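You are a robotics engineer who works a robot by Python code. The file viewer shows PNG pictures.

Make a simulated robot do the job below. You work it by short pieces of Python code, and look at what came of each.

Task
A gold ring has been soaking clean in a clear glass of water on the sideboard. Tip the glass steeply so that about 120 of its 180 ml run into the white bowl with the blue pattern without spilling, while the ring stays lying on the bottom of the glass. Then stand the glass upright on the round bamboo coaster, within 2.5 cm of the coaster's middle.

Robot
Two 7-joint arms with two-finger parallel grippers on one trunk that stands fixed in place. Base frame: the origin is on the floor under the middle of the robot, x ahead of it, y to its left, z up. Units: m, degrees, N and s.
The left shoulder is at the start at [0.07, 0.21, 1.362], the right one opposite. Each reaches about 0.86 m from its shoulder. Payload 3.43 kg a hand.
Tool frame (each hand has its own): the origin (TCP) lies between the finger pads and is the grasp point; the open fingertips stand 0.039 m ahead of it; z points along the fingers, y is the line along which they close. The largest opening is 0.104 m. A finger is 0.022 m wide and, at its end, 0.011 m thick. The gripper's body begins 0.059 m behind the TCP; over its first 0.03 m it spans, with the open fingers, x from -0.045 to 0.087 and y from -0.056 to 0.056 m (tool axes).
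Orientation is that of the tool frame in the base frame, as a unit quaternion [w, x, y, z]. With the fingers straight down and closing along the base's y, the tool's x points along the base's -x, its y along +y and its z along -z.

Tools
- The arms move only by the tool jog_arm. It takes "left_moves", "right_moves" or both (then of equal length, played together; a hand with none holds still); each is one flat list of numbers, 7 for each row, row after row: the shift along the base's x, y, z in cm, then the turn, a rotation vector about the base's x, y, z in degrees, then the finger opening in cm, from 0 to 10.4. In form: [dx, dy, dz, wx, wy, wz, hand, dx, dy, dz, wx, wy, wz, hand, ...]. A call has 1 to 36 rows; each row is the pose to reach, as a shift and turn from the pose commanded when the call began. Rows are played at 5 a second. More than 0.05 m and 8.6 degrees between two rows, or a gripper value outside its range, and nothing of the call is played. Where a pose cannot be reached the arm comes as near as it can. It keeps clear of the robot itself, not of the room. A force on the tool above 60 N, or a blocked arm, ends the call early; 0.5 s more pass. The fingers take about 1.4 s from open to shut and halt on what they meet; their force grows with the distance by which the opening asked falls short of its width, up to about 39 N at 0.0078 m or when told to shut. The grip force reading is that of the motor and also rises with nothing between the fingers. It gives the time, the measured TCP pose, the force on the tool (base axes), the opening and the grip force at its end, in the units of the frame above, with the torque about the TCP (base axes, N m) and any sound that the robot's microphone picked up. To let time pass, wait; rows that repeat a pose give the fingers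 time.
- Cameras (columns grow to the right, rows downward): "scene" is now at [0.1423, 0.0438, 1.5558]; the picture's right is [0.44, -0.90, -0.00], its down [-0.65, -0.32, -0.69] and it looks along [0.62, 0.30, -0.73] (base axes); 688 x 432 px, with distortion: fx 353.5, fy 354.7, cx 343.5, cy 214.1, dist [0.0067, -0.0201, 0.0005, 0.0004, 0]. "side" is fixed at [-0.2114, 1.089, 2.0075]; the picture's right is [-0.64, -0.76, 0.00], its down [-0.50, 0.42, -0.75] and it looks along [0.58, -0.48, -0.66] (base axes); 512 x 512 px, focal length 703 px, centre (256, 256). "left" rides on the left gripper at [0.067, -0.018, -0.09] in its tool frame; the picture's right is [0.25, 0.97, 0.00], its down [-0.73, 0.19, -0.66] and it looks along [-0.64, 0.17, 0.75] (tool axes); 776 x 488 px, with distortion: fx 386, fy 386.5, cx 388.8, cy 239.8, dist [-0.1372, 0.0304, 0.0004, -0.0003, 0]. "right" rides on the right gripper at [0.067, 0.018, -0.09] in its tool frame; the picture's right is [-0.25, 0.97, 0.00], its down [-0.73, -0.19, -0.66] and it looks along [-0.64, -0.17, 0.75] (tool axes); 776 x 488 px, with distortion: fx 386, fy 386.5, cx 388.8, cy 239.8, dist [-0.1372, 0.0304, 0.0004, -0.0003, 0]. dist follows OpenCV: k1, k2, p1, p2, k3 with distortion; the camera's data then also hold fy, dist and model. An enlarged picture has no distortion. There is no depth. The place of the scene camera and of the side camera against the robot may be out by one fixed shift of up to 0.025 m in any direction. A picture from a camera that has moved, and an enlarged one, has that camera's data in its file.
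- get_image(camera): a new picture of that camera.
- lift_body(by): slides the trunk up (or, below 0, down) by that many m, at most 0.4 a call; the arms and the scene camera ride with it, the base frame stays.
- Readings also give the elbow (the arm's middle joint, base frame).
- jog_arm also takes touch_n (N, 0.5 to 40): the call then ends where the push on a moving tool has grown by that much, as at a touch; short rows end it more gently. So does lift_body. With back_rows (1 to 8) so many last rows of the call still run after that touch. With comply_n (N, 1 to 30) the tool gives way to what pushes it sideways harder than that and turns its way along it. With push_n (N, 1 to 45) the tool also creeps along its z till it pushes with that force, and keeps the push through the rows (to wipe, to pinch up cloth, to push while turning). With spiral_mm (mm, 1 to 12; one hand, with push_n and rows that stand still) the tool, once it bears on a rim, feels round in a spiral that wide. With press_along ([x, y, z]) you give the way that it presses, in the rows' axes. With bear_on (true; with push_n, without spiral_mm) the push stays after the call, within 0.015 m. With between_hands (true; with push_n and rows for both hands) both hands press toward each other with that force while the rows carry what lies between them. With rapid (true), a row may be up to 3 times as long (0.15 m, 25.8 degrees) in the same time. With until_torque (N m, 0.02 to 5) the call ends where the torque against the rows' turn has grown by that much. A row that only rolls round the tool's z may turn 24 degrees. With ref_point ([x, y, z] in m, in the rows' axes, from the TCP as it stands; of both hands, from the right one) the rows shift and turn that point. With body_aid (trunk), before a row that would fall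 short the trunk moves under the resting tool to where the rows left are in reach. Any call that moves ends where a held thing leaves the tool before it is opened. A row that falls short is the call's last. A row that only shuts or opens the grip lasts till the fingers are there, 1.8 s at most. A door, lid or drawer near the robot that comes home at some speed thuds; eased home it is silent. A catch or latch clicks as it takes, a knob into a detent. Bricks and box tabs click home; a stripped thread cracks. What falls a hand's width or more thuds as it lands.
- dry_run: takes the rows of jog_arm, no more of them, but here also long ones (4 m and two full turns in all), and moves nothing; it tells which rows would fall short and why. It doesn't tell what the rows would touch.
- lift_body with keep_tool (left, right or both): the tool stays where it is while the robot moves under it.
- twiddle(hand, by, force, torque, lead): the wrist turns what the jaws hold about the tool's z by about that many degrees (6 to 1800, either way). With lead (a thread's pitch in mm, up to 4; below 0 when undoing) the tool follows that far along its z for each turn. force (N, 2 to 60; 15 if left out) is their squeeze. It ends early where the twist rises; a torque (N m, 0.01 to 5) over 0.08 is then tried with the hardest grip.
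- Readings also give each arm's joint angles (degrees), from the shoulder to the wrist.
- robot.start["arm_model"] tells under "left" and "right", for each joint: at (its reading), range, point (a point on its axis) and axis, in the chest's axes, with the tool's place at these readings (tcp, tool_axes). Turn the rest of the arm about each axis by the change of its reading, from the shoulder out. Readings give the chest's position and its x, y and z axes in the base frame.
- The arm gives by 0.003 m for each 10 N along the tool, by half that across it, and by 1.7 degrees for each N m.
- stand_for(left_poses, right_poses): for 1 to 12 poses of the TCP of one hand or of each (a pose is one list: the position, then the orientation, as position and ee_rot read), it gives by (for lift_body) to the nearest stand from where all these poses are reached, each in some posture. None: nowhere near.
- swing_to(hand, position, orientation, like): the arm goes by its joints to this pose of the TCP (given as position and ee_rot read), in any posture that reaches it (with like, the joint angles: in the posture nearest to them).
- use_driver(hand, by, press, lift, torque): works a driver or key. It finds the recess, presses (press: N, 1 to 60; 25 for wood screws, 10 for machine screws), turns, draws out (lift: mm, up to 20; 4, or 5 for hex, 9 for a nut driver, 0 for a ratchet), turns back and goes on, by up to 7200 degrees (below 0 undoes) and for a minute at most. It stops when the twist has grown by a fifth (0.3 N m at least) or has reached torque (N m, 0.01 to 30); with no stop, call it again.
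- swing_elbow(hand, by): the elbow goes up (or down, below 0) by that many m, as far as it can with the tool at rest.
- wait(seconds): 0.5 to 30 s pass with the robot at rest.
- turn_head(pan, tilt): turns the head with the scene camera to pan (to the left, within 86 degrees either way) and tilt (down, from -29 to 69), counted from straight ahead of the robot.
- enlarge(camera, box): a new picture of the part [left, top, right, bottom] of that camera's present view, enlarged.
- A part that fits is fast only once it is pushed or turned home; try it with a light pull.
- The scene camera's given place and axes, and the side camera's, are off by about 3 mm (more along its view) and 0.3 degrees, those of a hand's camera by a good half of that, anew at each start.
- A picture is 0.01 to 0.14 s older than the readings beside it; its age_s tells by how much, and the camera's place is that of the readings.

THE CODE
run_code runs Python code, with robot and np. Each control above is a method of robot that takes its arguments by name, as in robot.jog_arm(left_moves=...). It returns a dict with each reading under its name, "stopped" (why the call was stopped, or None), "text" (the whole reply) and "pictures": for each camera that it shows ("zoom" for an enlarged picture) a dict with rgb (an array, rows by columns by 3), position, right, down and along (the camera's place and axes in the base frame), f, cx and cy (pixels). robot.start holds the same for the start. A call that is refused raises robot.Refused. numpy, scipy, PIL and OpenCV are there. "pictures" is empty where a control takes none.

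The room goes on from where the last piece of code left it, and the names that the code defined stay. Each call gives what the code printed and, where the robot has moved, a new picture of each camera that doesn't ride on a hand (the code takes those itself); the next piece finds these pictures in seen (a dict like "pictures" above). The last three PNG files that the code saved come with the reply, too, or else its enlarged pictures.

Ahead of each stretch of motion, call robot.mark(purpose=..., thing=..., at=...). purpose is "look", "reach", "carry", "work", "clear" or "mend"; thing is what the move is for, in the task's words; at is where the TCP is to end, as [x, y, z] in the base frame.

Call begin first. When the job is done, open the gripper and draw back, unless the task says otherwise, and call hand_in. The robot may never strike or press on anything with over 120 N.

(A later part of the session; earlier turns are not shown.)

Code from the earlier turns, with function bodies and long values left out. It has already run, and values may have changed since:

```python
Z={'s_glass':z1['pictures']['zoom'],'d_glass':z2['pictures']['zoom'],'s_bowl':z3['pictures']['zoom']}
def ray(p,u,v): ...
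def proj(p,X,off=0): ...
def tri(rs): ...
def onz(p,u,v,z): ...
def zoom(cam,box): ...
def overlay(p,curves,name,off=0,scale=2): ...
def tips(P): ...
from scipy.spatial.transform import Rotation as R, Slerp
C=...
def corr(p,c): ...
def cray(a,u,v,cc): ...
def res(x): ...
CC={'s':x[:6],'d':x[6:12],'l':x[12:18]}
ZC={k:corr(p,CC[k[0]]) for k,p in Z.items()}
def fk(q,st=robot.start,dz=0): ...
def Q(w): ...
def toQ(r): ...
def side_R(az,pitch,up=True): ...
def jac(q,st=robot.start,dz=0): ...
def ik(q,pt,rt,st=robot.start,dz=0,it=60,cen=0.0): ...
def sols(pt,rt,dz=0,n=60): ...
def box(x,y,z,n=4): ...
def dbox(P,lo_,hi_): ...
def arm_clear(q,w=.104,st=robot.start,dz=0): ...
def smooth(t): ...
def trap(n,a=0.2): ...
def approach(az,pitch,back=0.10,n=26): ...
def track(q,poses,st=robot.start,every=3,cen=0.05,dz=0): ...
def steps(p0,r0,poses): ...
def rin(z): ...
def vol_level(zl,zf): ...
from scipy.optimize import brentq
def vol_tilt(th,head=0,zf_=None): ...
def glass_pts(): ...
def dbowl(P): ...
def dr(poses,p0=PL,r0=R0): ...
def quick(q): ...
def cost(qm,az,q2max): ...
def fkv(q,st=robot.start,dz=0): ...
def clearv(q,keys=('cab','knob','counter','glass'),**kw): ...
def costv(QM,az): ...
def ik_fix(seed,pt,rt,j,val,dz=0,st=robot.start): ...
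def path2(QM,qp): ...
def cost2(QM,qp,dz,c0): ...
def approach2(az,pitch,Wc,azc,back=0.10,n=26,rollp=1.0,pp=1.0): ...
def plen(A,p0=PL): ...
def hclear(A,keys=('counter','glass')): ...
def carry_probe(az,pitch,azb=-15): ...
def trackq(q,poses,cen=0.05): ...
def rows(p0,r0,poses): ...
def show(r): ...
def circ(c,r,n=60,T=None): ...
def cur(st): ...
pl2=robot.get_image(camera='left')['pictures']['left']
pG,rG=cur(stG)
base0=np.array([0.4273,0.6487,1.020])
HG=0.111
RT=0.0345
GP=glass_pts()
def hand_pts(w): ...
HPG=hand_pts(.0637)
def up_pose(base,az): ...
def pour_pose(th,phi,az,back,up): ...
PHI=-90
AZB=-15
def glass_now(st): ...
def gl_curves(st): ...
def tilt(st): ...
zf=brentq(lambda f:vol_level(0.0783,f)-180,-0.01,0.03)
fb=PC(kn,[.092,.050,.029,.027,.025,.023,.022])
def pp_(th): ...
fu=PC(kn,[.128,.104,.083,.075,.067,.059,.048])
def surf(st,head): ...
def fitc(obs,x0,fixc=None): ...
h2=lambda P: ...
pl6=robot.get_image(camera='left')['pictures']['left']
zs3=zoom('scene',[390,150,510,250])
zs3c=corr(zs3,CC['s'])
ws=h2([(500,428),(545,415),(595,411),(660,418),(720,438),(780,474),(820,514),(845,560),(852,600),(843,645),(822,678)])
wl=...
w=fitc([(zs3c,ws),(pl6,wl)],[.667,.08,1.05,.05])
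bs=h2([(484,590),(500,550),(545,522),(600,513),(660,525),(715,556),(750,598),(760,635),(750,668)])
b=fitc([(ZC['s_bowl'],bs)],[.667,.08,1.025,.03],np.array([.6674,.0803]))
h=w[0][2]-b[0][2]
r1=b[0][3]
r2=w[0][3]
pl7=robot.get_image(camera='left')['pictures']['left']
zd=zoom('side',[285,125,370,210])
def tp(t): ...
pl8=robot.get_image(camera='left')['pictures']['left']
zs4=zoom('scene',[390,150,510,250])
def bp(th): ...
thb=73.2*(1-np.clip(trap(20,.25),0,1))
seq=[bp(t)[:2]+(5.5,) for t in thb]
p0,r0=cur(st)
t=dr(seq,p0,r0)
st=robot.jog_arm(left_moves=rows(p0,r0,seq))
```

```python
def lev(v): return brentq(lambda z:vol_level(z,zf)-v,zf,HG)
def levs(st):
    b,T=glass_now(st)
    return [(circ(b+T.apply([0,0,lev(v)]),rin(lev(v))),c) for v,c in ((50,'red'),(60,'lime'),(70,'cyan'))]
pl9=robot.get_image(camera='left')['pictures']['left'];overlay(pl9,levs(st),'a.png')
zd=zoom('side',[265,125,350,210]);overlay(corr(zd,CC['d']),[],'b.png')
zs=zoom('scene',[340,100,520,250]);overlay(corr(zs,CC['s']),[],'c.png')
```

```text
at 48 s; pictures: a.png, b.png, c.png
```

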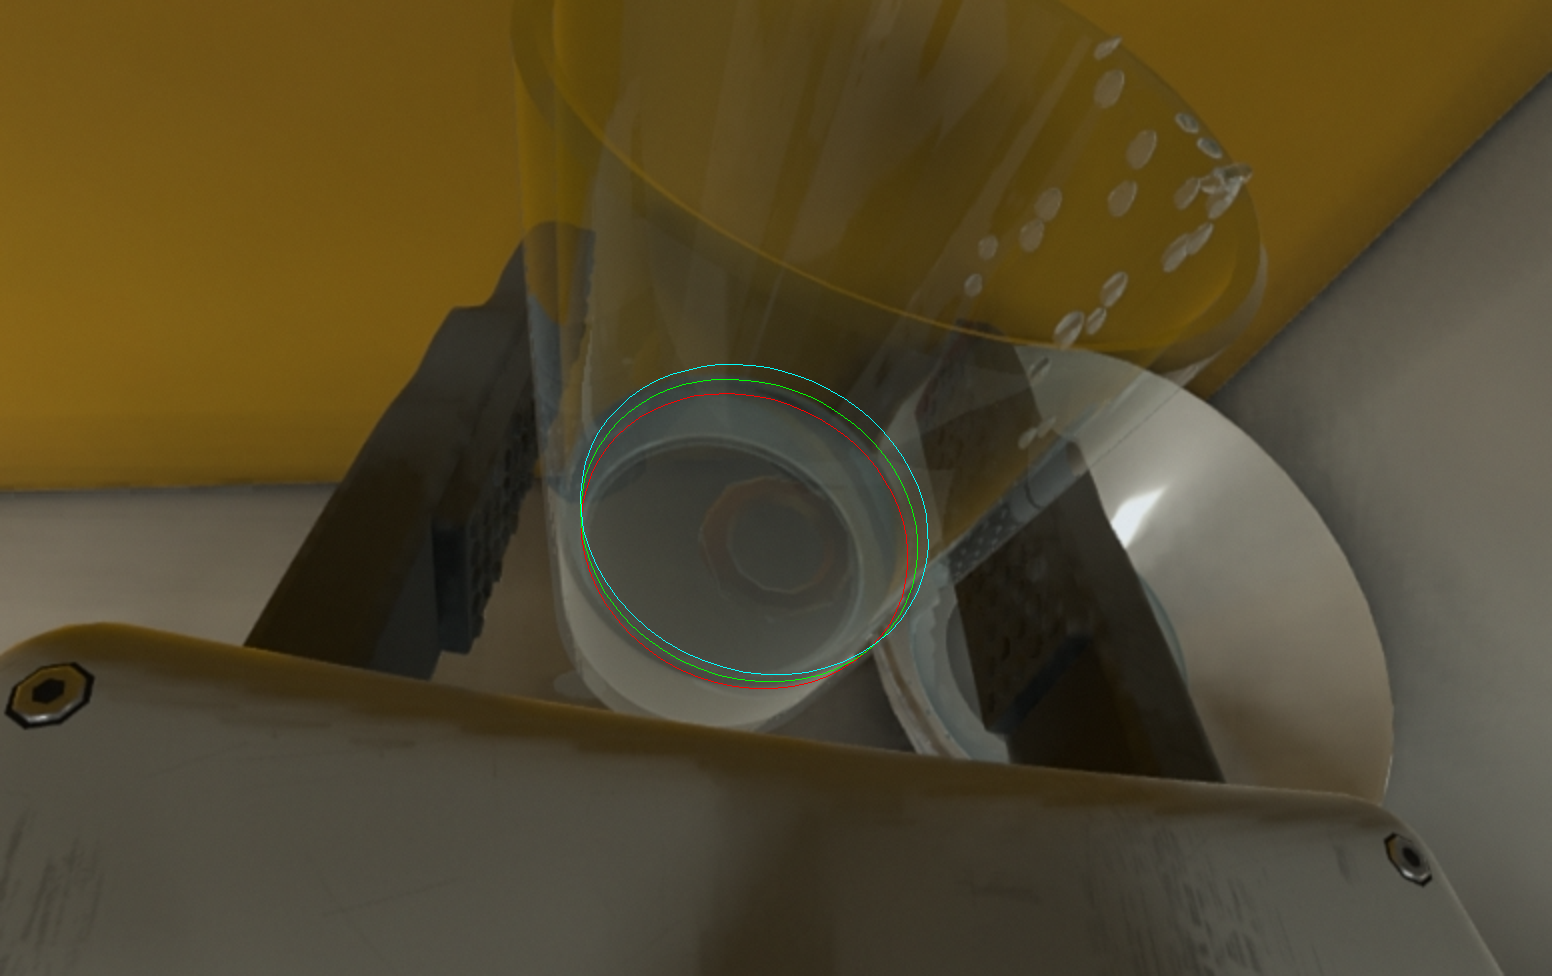

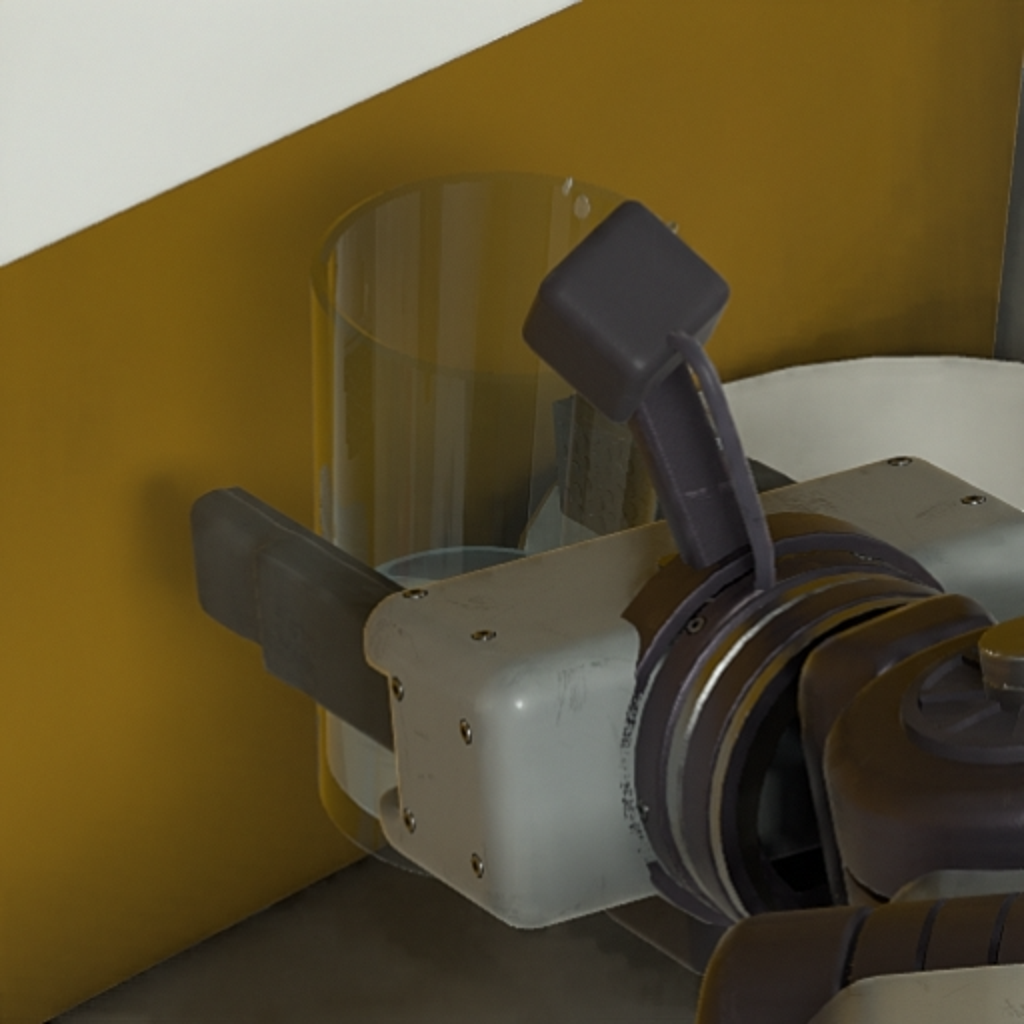

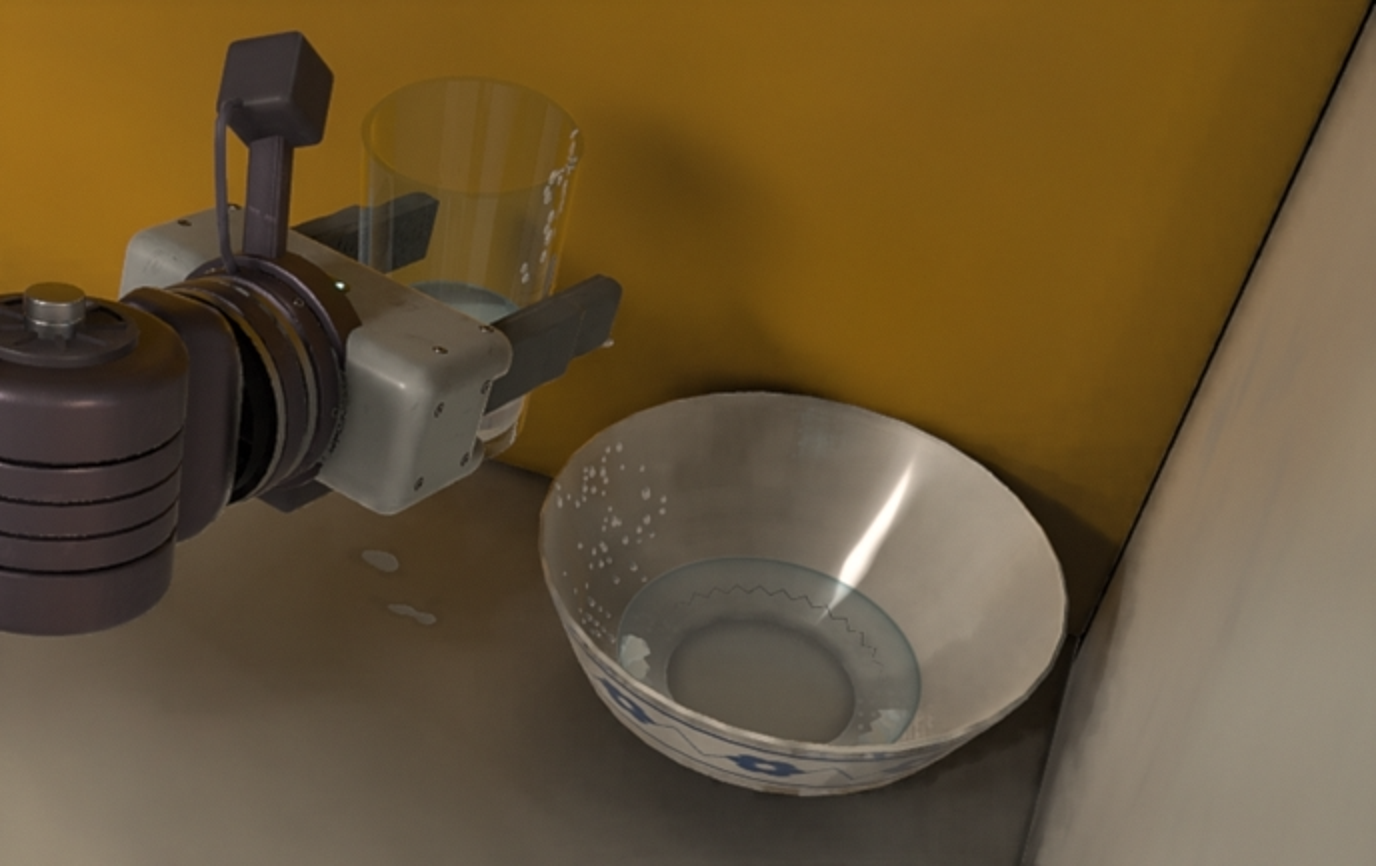

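```python
b_,T_=glass_now(st)
for nm,p,v in (('side',corr(zd,CC['d']),547),('scene',corr(zs,CC['s']),282)):
    top=lambda z,r:(proj(p,circ(b_+[0,0,z],r,200))[:,1].min()+.5)*2-.5
    print(nm,v,[(ml,round(top(lev(ml),rin(lev(ml))))) for ml in (50,60,70)],'rim',round(top(HG,RT)))
cp2=h2([(594,120),(610,92),(650,74),(700,74),(750,88),(790,118),(814,155)])
cm1=h2([(467,115),(490,75),(540,54),(600,50),(660,62)])
co=fitc([(ZC['d_coaster'],C['coaster'][1]['d_coaster']),(ZC['s_glass'],C['coaster'][1]['s_glass']),(pl2,cp2),(Z['m1'],cm1)],[.547,.737,1.026,.034]);print(co)
CO=co[0][:3]
AZC=35
pC,rC=up_pose(CO,AZC);print(pC)
p0,r0=cur(st);sl=Slerp([0,1],R.concatenate([r0,rC]))
P3=pC+[0,0,.011];C1=np.array([.58,.38,1.16]);C2=np.array([.45,.64,1.15])
car=[]
for t in np.clip(trap(27,.3),0,1):
    car.append(((1-t)**3*p0+3*t*(1-t)**2*C1+3*t*t*(1-t)*C2+t**3*P3,sl(t),5.5))
def cyl(P,c,r,zt): return np.hypot(np.maximum(np.linalg.norm(P[:,:2]-c,axis=1)-r,0),np.maximum(P[:,2]-zt,0)).min()
CY={'oat':([.661,.636],.037,1.15),'honey':([.661,.756],.034,1.115),'kettle':([.555,.965],.092,1.33)}
allp=np.concatenate([np.concatenate([r.apply(HPG)+p,(r*rG.inv()).apply(GP+base0-pG)+p]) for p,r,_ in car])
print({k:round(cyl(allp,*v),3) for k,v in CY.items()},steps(p0,r0,car),allp[:,2].min())
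track(np.array(st['left_joint angles']),car,st,every=6)
zc=rC.as_matrix()[:,2]
print(dr(car+[(pC,rC,5.5),(pC-0.13*zc+[0,0,.02],rC,9)],p0,r0))
```

```text
side 547 [(50, 568), (60, 549), (70, 530)] rim 167
scene 282 [(50, 296), (60, 286), (70, 276)] rim 77
(array([0.546 , 0.7379, 1.0267, 0.0339]), np.float64(0.9))
[0.54793138 0.73877165 1.0798    ]
{'oat': np.float64(0.054), 'honey': np.float64(0.028), 'kettle': np.float64(0.075)} (np.float64(0.03519524749906205), np.float64(2.641450324722909)) 1.0376999999999998
0 [0.666 0.208 1.161] [ 74.  54. -97. 108.  10. -39. -98.] 0.0 el [0.29 0.48 1.29] back 0.035
6 [0.623 0.295 1.16 ] [  66.   66.  -91.  115.   14.  -41. -102.] 0.0 el [0.23 0.52 1.29] back 0.082
12 [0.543 0.485 1.149] [ 53.  87. -89. 114.  24. -34. -99.] 0.0 el [0.11 0.56 1.33] oat 0.078
18 [0.514 0.658 1.122] [ 45.  90. -86.  93.  25. -27. -85.] 0.0 el [0.1  0.56 1.34] oat 0.053
24 [0.544 0.735 1.093] [ 43.  80. -79.  72.  18. -25. -79.] 0.0 el [0.14 0.55 1.3 ] honey 0.025
26 [0.548 0.739 1.091] [ 42.  79. -78.  70.  17. -24. -79.] 0.0 el [0.14 0.55 1.29] honey 0.021
every row is in reach
at 48 s; pictures: scene, side
```

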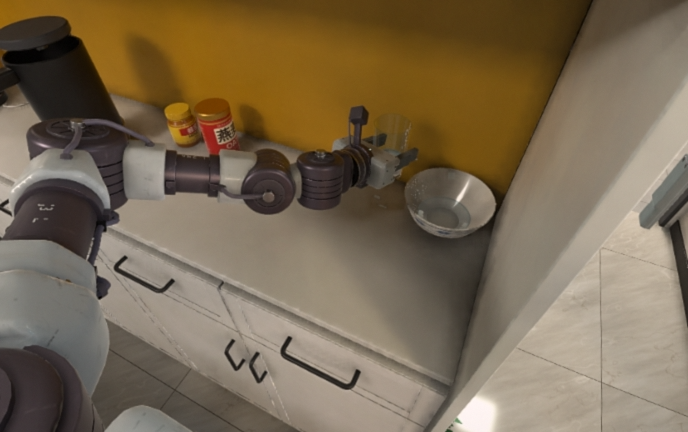

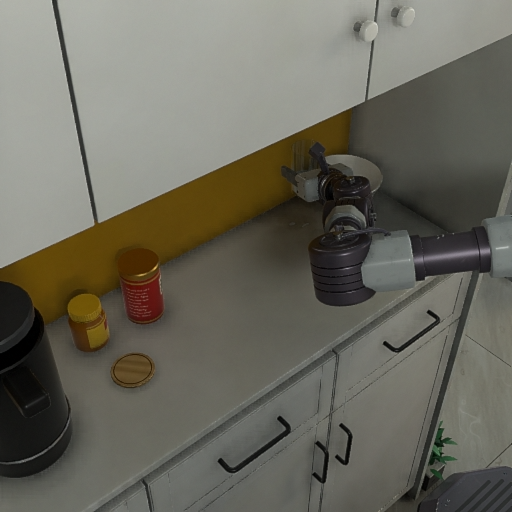

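```python
robot.mark(purpose='carry',thing='glass of water',at=[float(v) for v in pC])
st=robot.jog_arm(left_moves=rows(p0,r0,car));show(st);print('tilt',tilt(st))
p0,r0=cur(st)
assert st['stopped'] is None and np.linalg.norm(p0-P3)<0.006 and tilt(st)<1.0
dzs=np.concatenate([np.linspace(p0[2],pC[2]+.003,4)[1:],np.arange(pC[2]+.0015,pC[2]-.0046,-.001)])
seq=[(np.array([p0[0],p0[1],z]),r0,5.5) for z in dzs]
st=robot.jog_arm(left_moves=rows(p0,r0,seq),touch_n=2.5);print(st['text'][:600]);print('tilt',tilt(st),glass_now(st)[0])
zd=zoom('side',[70,290,200,420]);overlay(corr(zd,CC['d']),[],'b.png')
zs=zoom('scene',[105,110,215,200]);overlay(corr(zs,CC['s']),[],'c.png')
```

```text
{'stopped': None, 't': 54.4, 'left_position': [0.5496, 0.7385, 1.0912], 'left_ee_rot': [-0.18, 0.759, 0.24, 0.578], 'left_wrist_force': [-0.6, -0.3, -2.9], 'left_ft_torque': [0.0, -0.01, -0.05], 'left_width': 0.0637, 'left_grasp_force': 37.3, 'left_joint angles': [63.5, 79.4, -104.6, 71.1, 19.1, -26.5, -73.0], 'left_elbow': [0.1522, 0.5524, 1.3127], 'chest position': [0.0064, 0.0027, 1.3617]}
tilt 0.45161478294841056
t: 57.2
left_position: [0.5484, 0.7391, 1.0786]
left_ee_rot: [-0.182, 0.759, 0.24, 0.578]
left_wrist_force: [-0.3, -0.3, 0.0]
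left_ft_torque: [0.08, -0.01, 0.02]
left_width: 0.0637
left_grasp_force: 37.3
left_joint angles: [61.4, 77.7, -105.1, 68.8, 21.0, -26.3, -71.9]
left_elbow: [0.1606, 0.5493, 1.3066]
right_position: [0.5425, -0.2079, 1.2923]
right_ee_rot: [-0.001, 0.0, 1.0, -0.001]
right_wrist_force: [0.1, -0.9, 0.5]
right_ft_torque: [0.01, 0.01, -0.02]
right_width: 0.1041
right_grasp_force: 0.1
right_joint angles: [128.6, 25.5, -118.3, 85.4, -83.7, 34.8, 143.1]
right_elbow: [0.3376, -0.3
tilt 0.3681980256664154 [0.54618235 0.73804232 1.02551457]
at 57 s; pictures: scene, side, b.png, c.png
```

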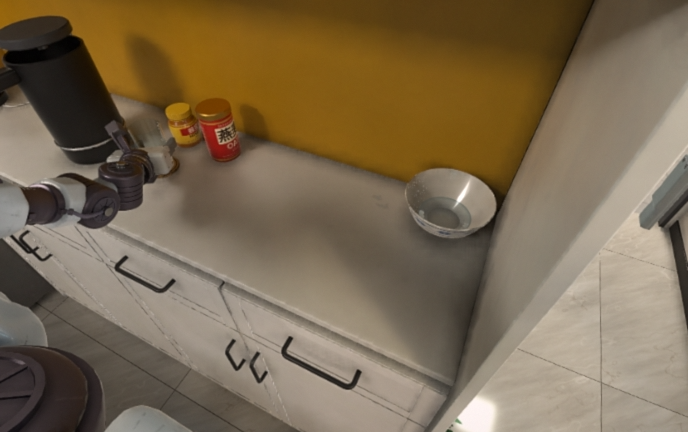

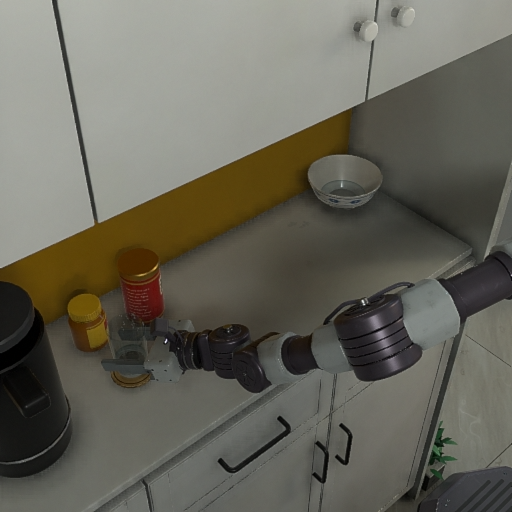

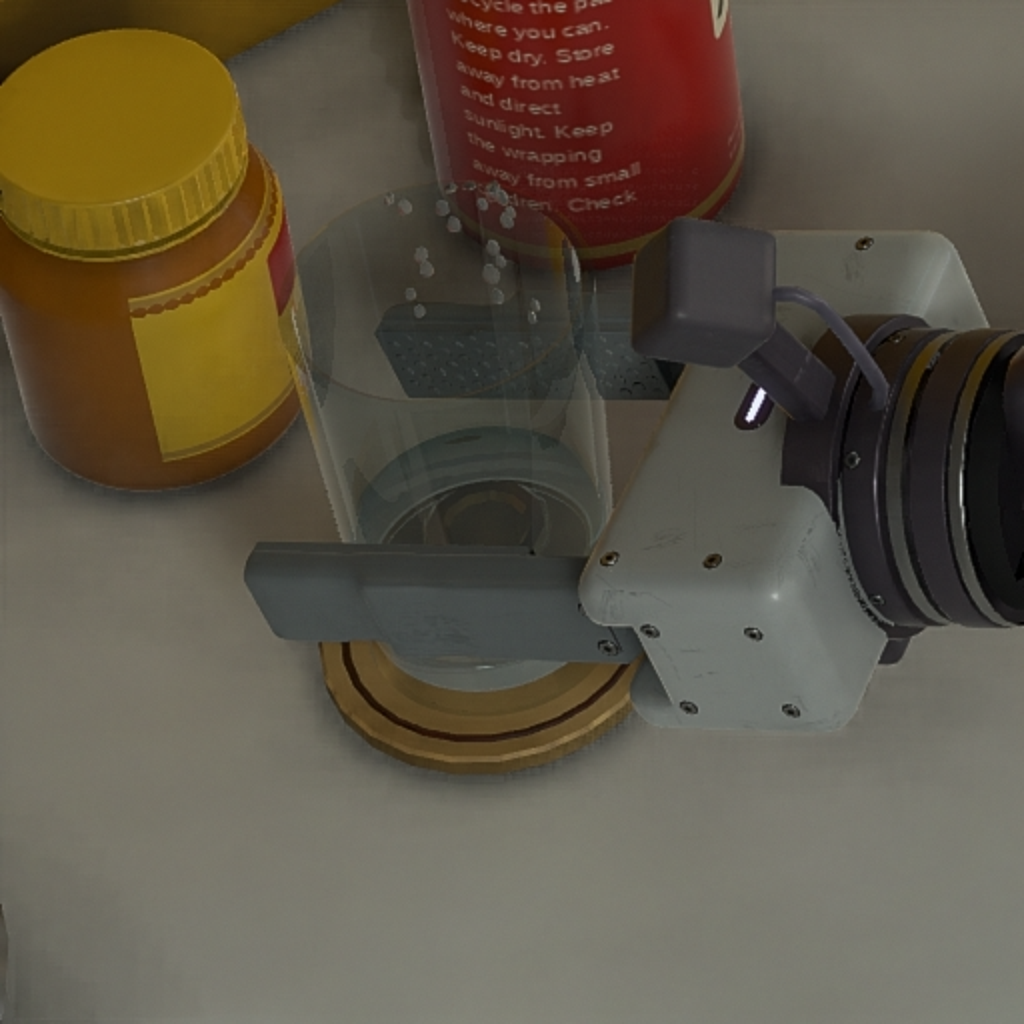

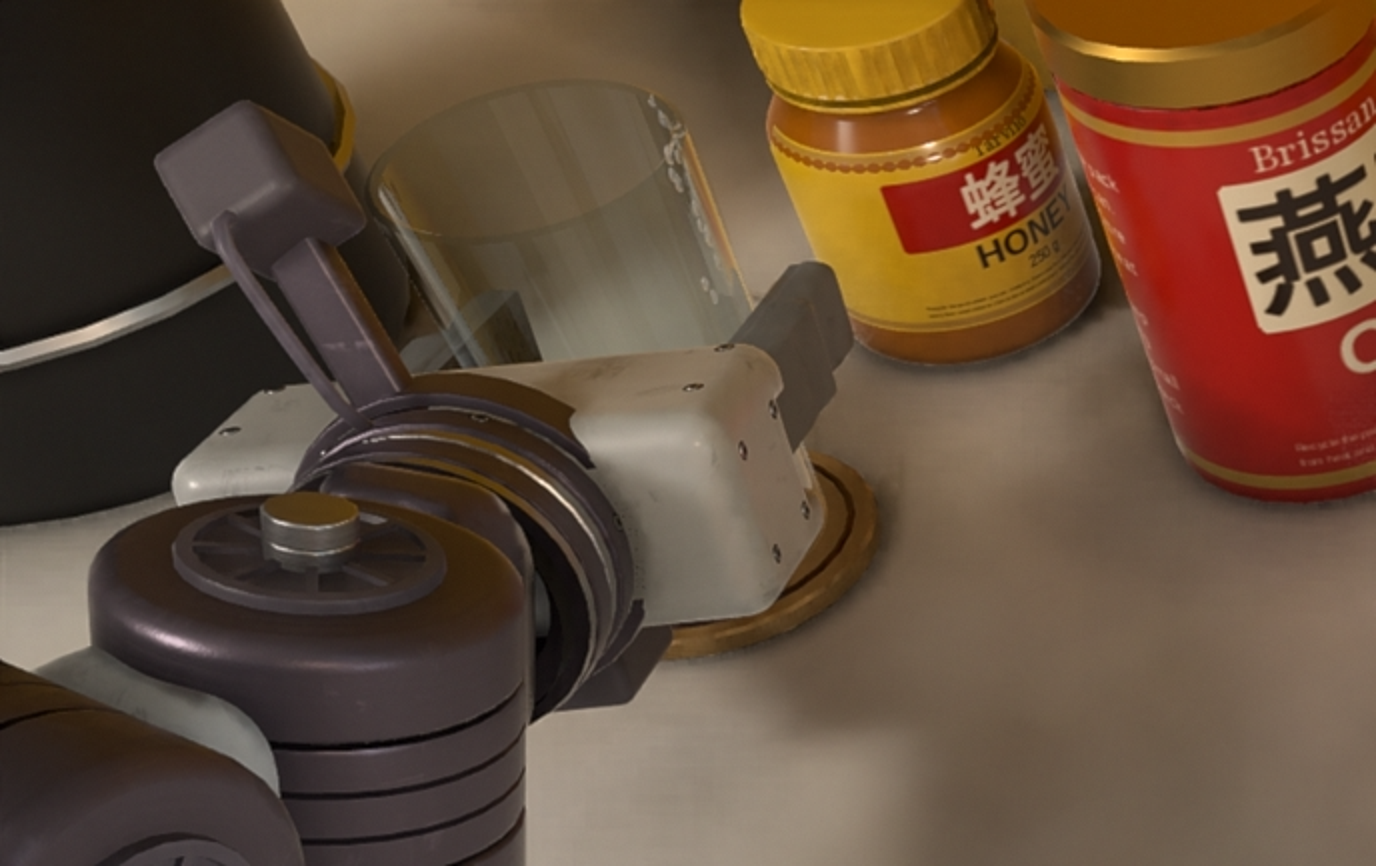

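```python
print(st['stopped'])
p0,r0=cur(st);zc=r0.as_matrix()[:,2]
pE=p0-0.16*zc+[0,0,.03]
seq=[(p0,r0,9.6)]+[(p0-0.16*zc*t+[0,0,.03*t*t],r0,9.6+0.8*min(1,3*t)) for t in np.clip(trap(10,.3),0,1)]
t=dr(seq,p0,r0);assert 'every row' in t,t
robot.mark(purpose='clear',thing='glass of water',at=[float(v) for v in pE])
st=robot.jog_arm(left_moves=rows(p0,r0,seq));show(st)
zd=zoom('side',[80,305,175,400]);zs=zoom('scene',[110,110,205,190]);zb=zoom('scene',[350,155,510,255])
bb=np.array([.5462,.738,1.026])
overlay(corr(zd,CC['d']),[circ(bb+[0,0,lev(60)],rin(lev(60)))],'a.png');overlay(corr(zs,CC['s']),[],'b.png');overlay(zb,[],'c.png')
```

```text
stopped in row 10 (left hand): the force on the tool changed by as much as was asked; the commanded pose now lies on the row's line, as far along as the tool got
{'stopped': None, 't': 60.4, 'left_position': [0.4209, 0.6489, 1.1514], 'left_ee_rot': [-0.181, 0.758, 0.241, 0.578], 'left_wrist_force': [0.2, 0.0, -0.6], 'left_ft_torque': [0.0, 0.0, -0.03], 'left_width': 0.1019, 'left_grasp_force': 0.0, 'left_joint angles': [58.4, 101.8, -104.1, 112.9, 33.3, -42.1, -89.8], 'left_elbow': [0.0301, 0.5636, 1.3769], 'chest position': [0.0038, 0.0024, 1.3621]}
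at 60 s; pictures: scene, side, a.png, b.png, c.png
```

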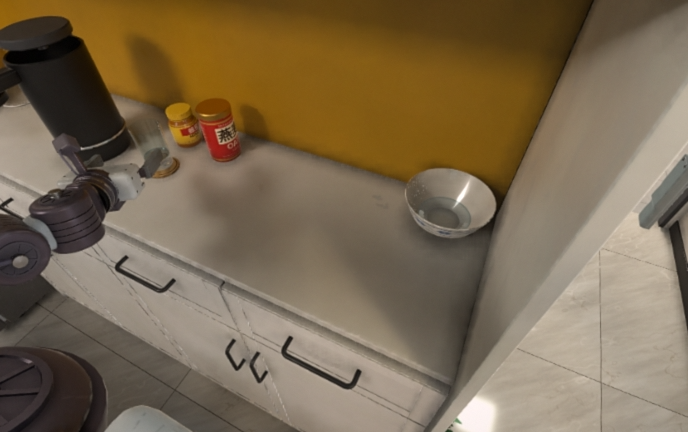

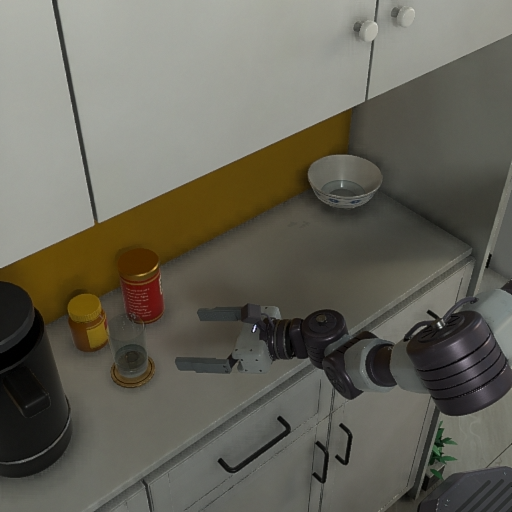

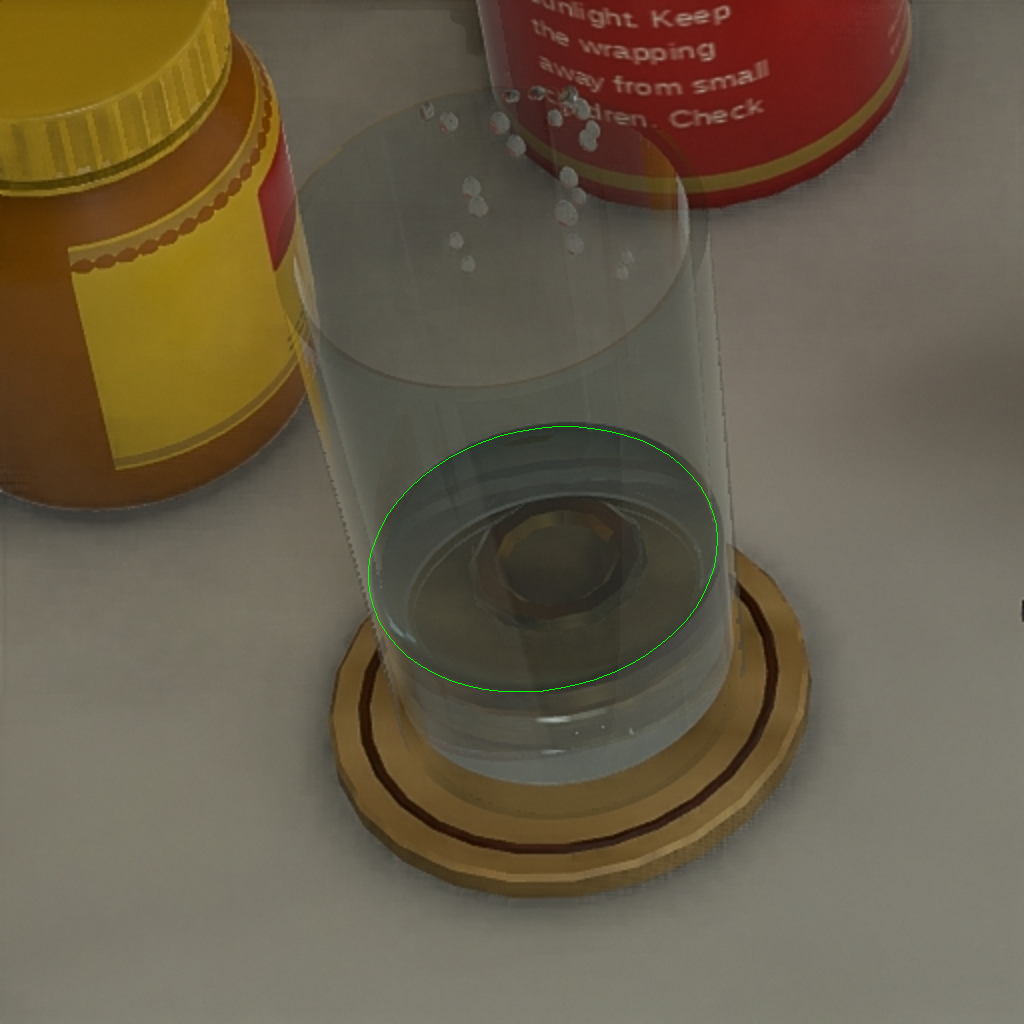

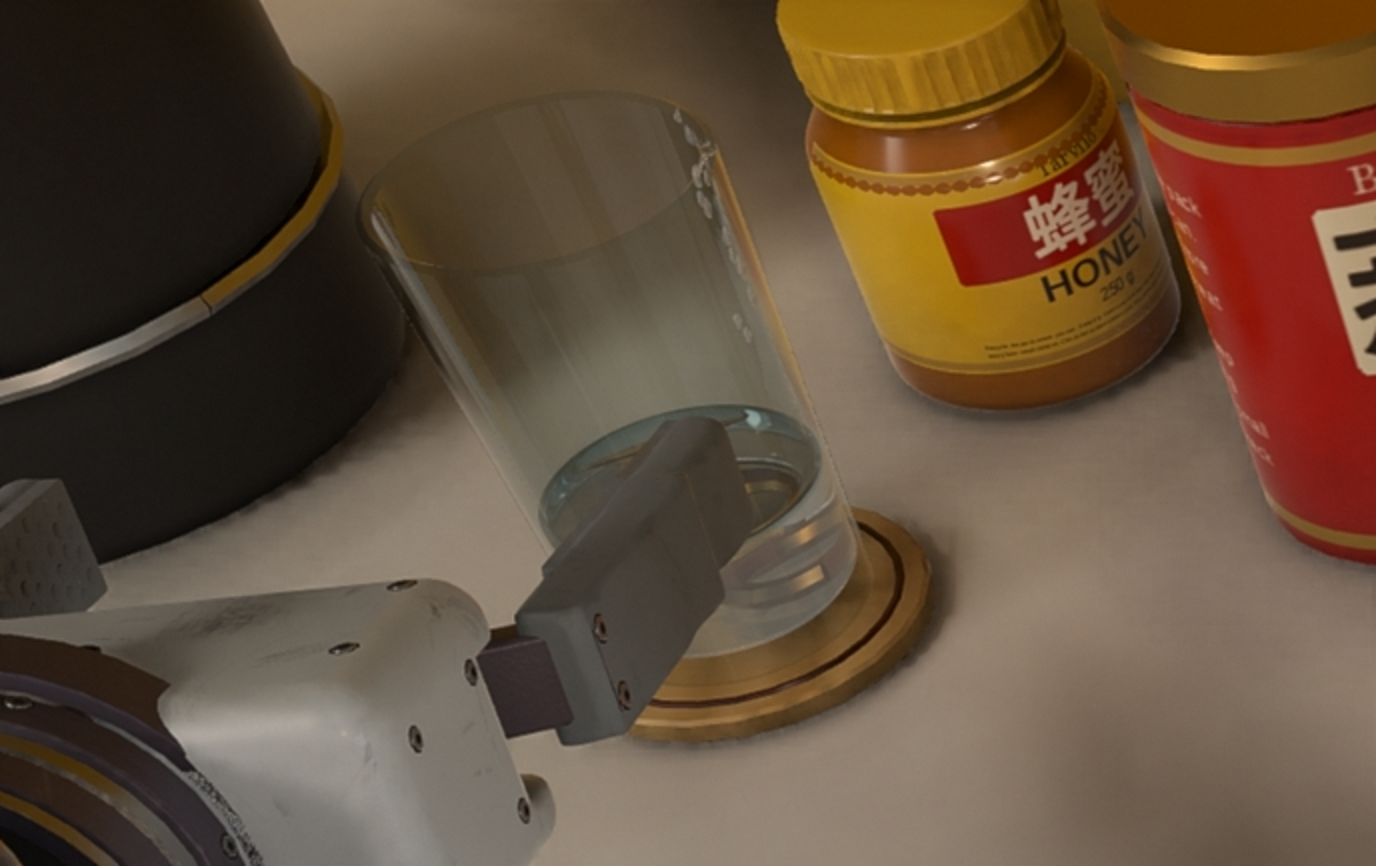

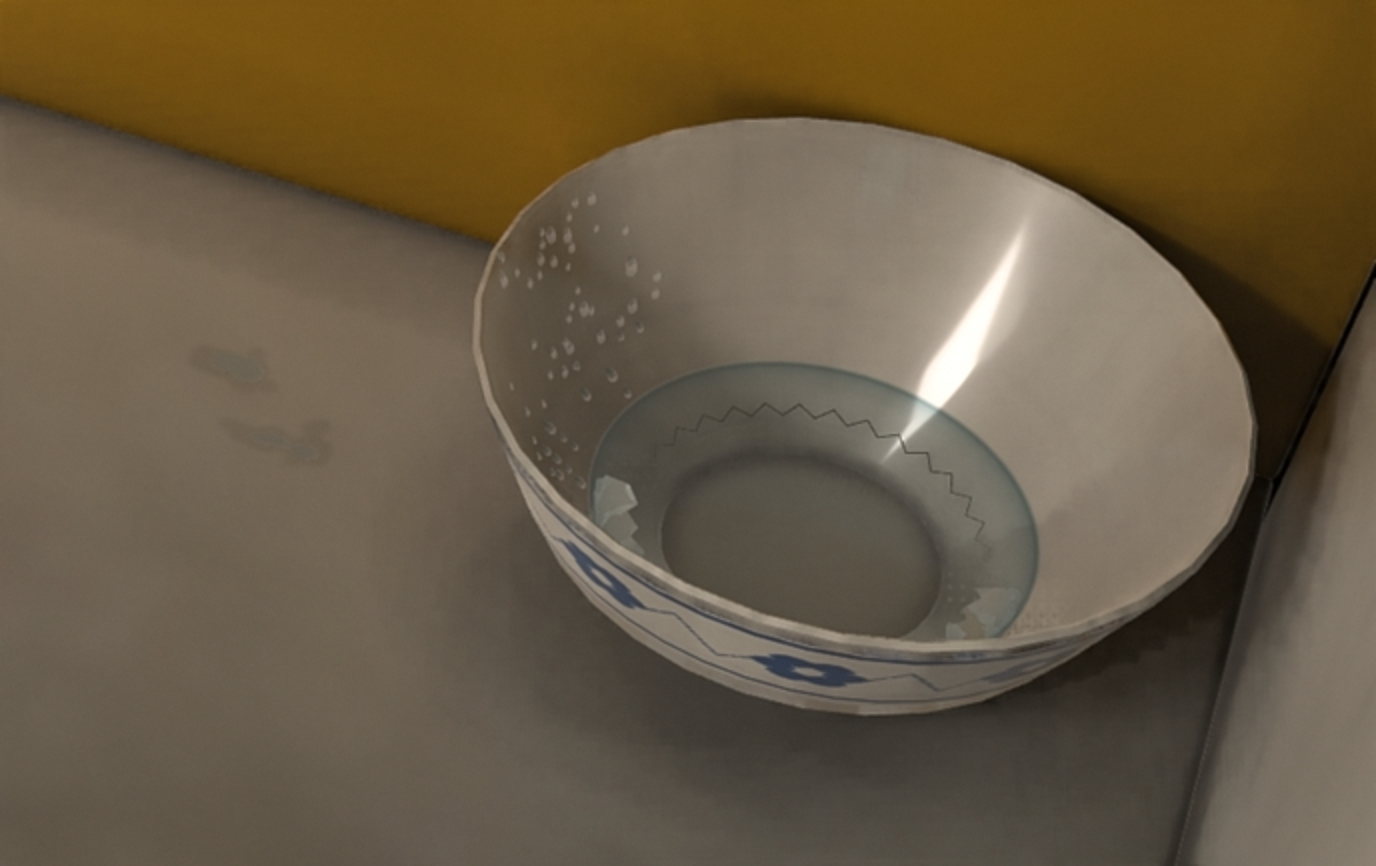

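Request:
hand_in()

```text
Handed in.
```

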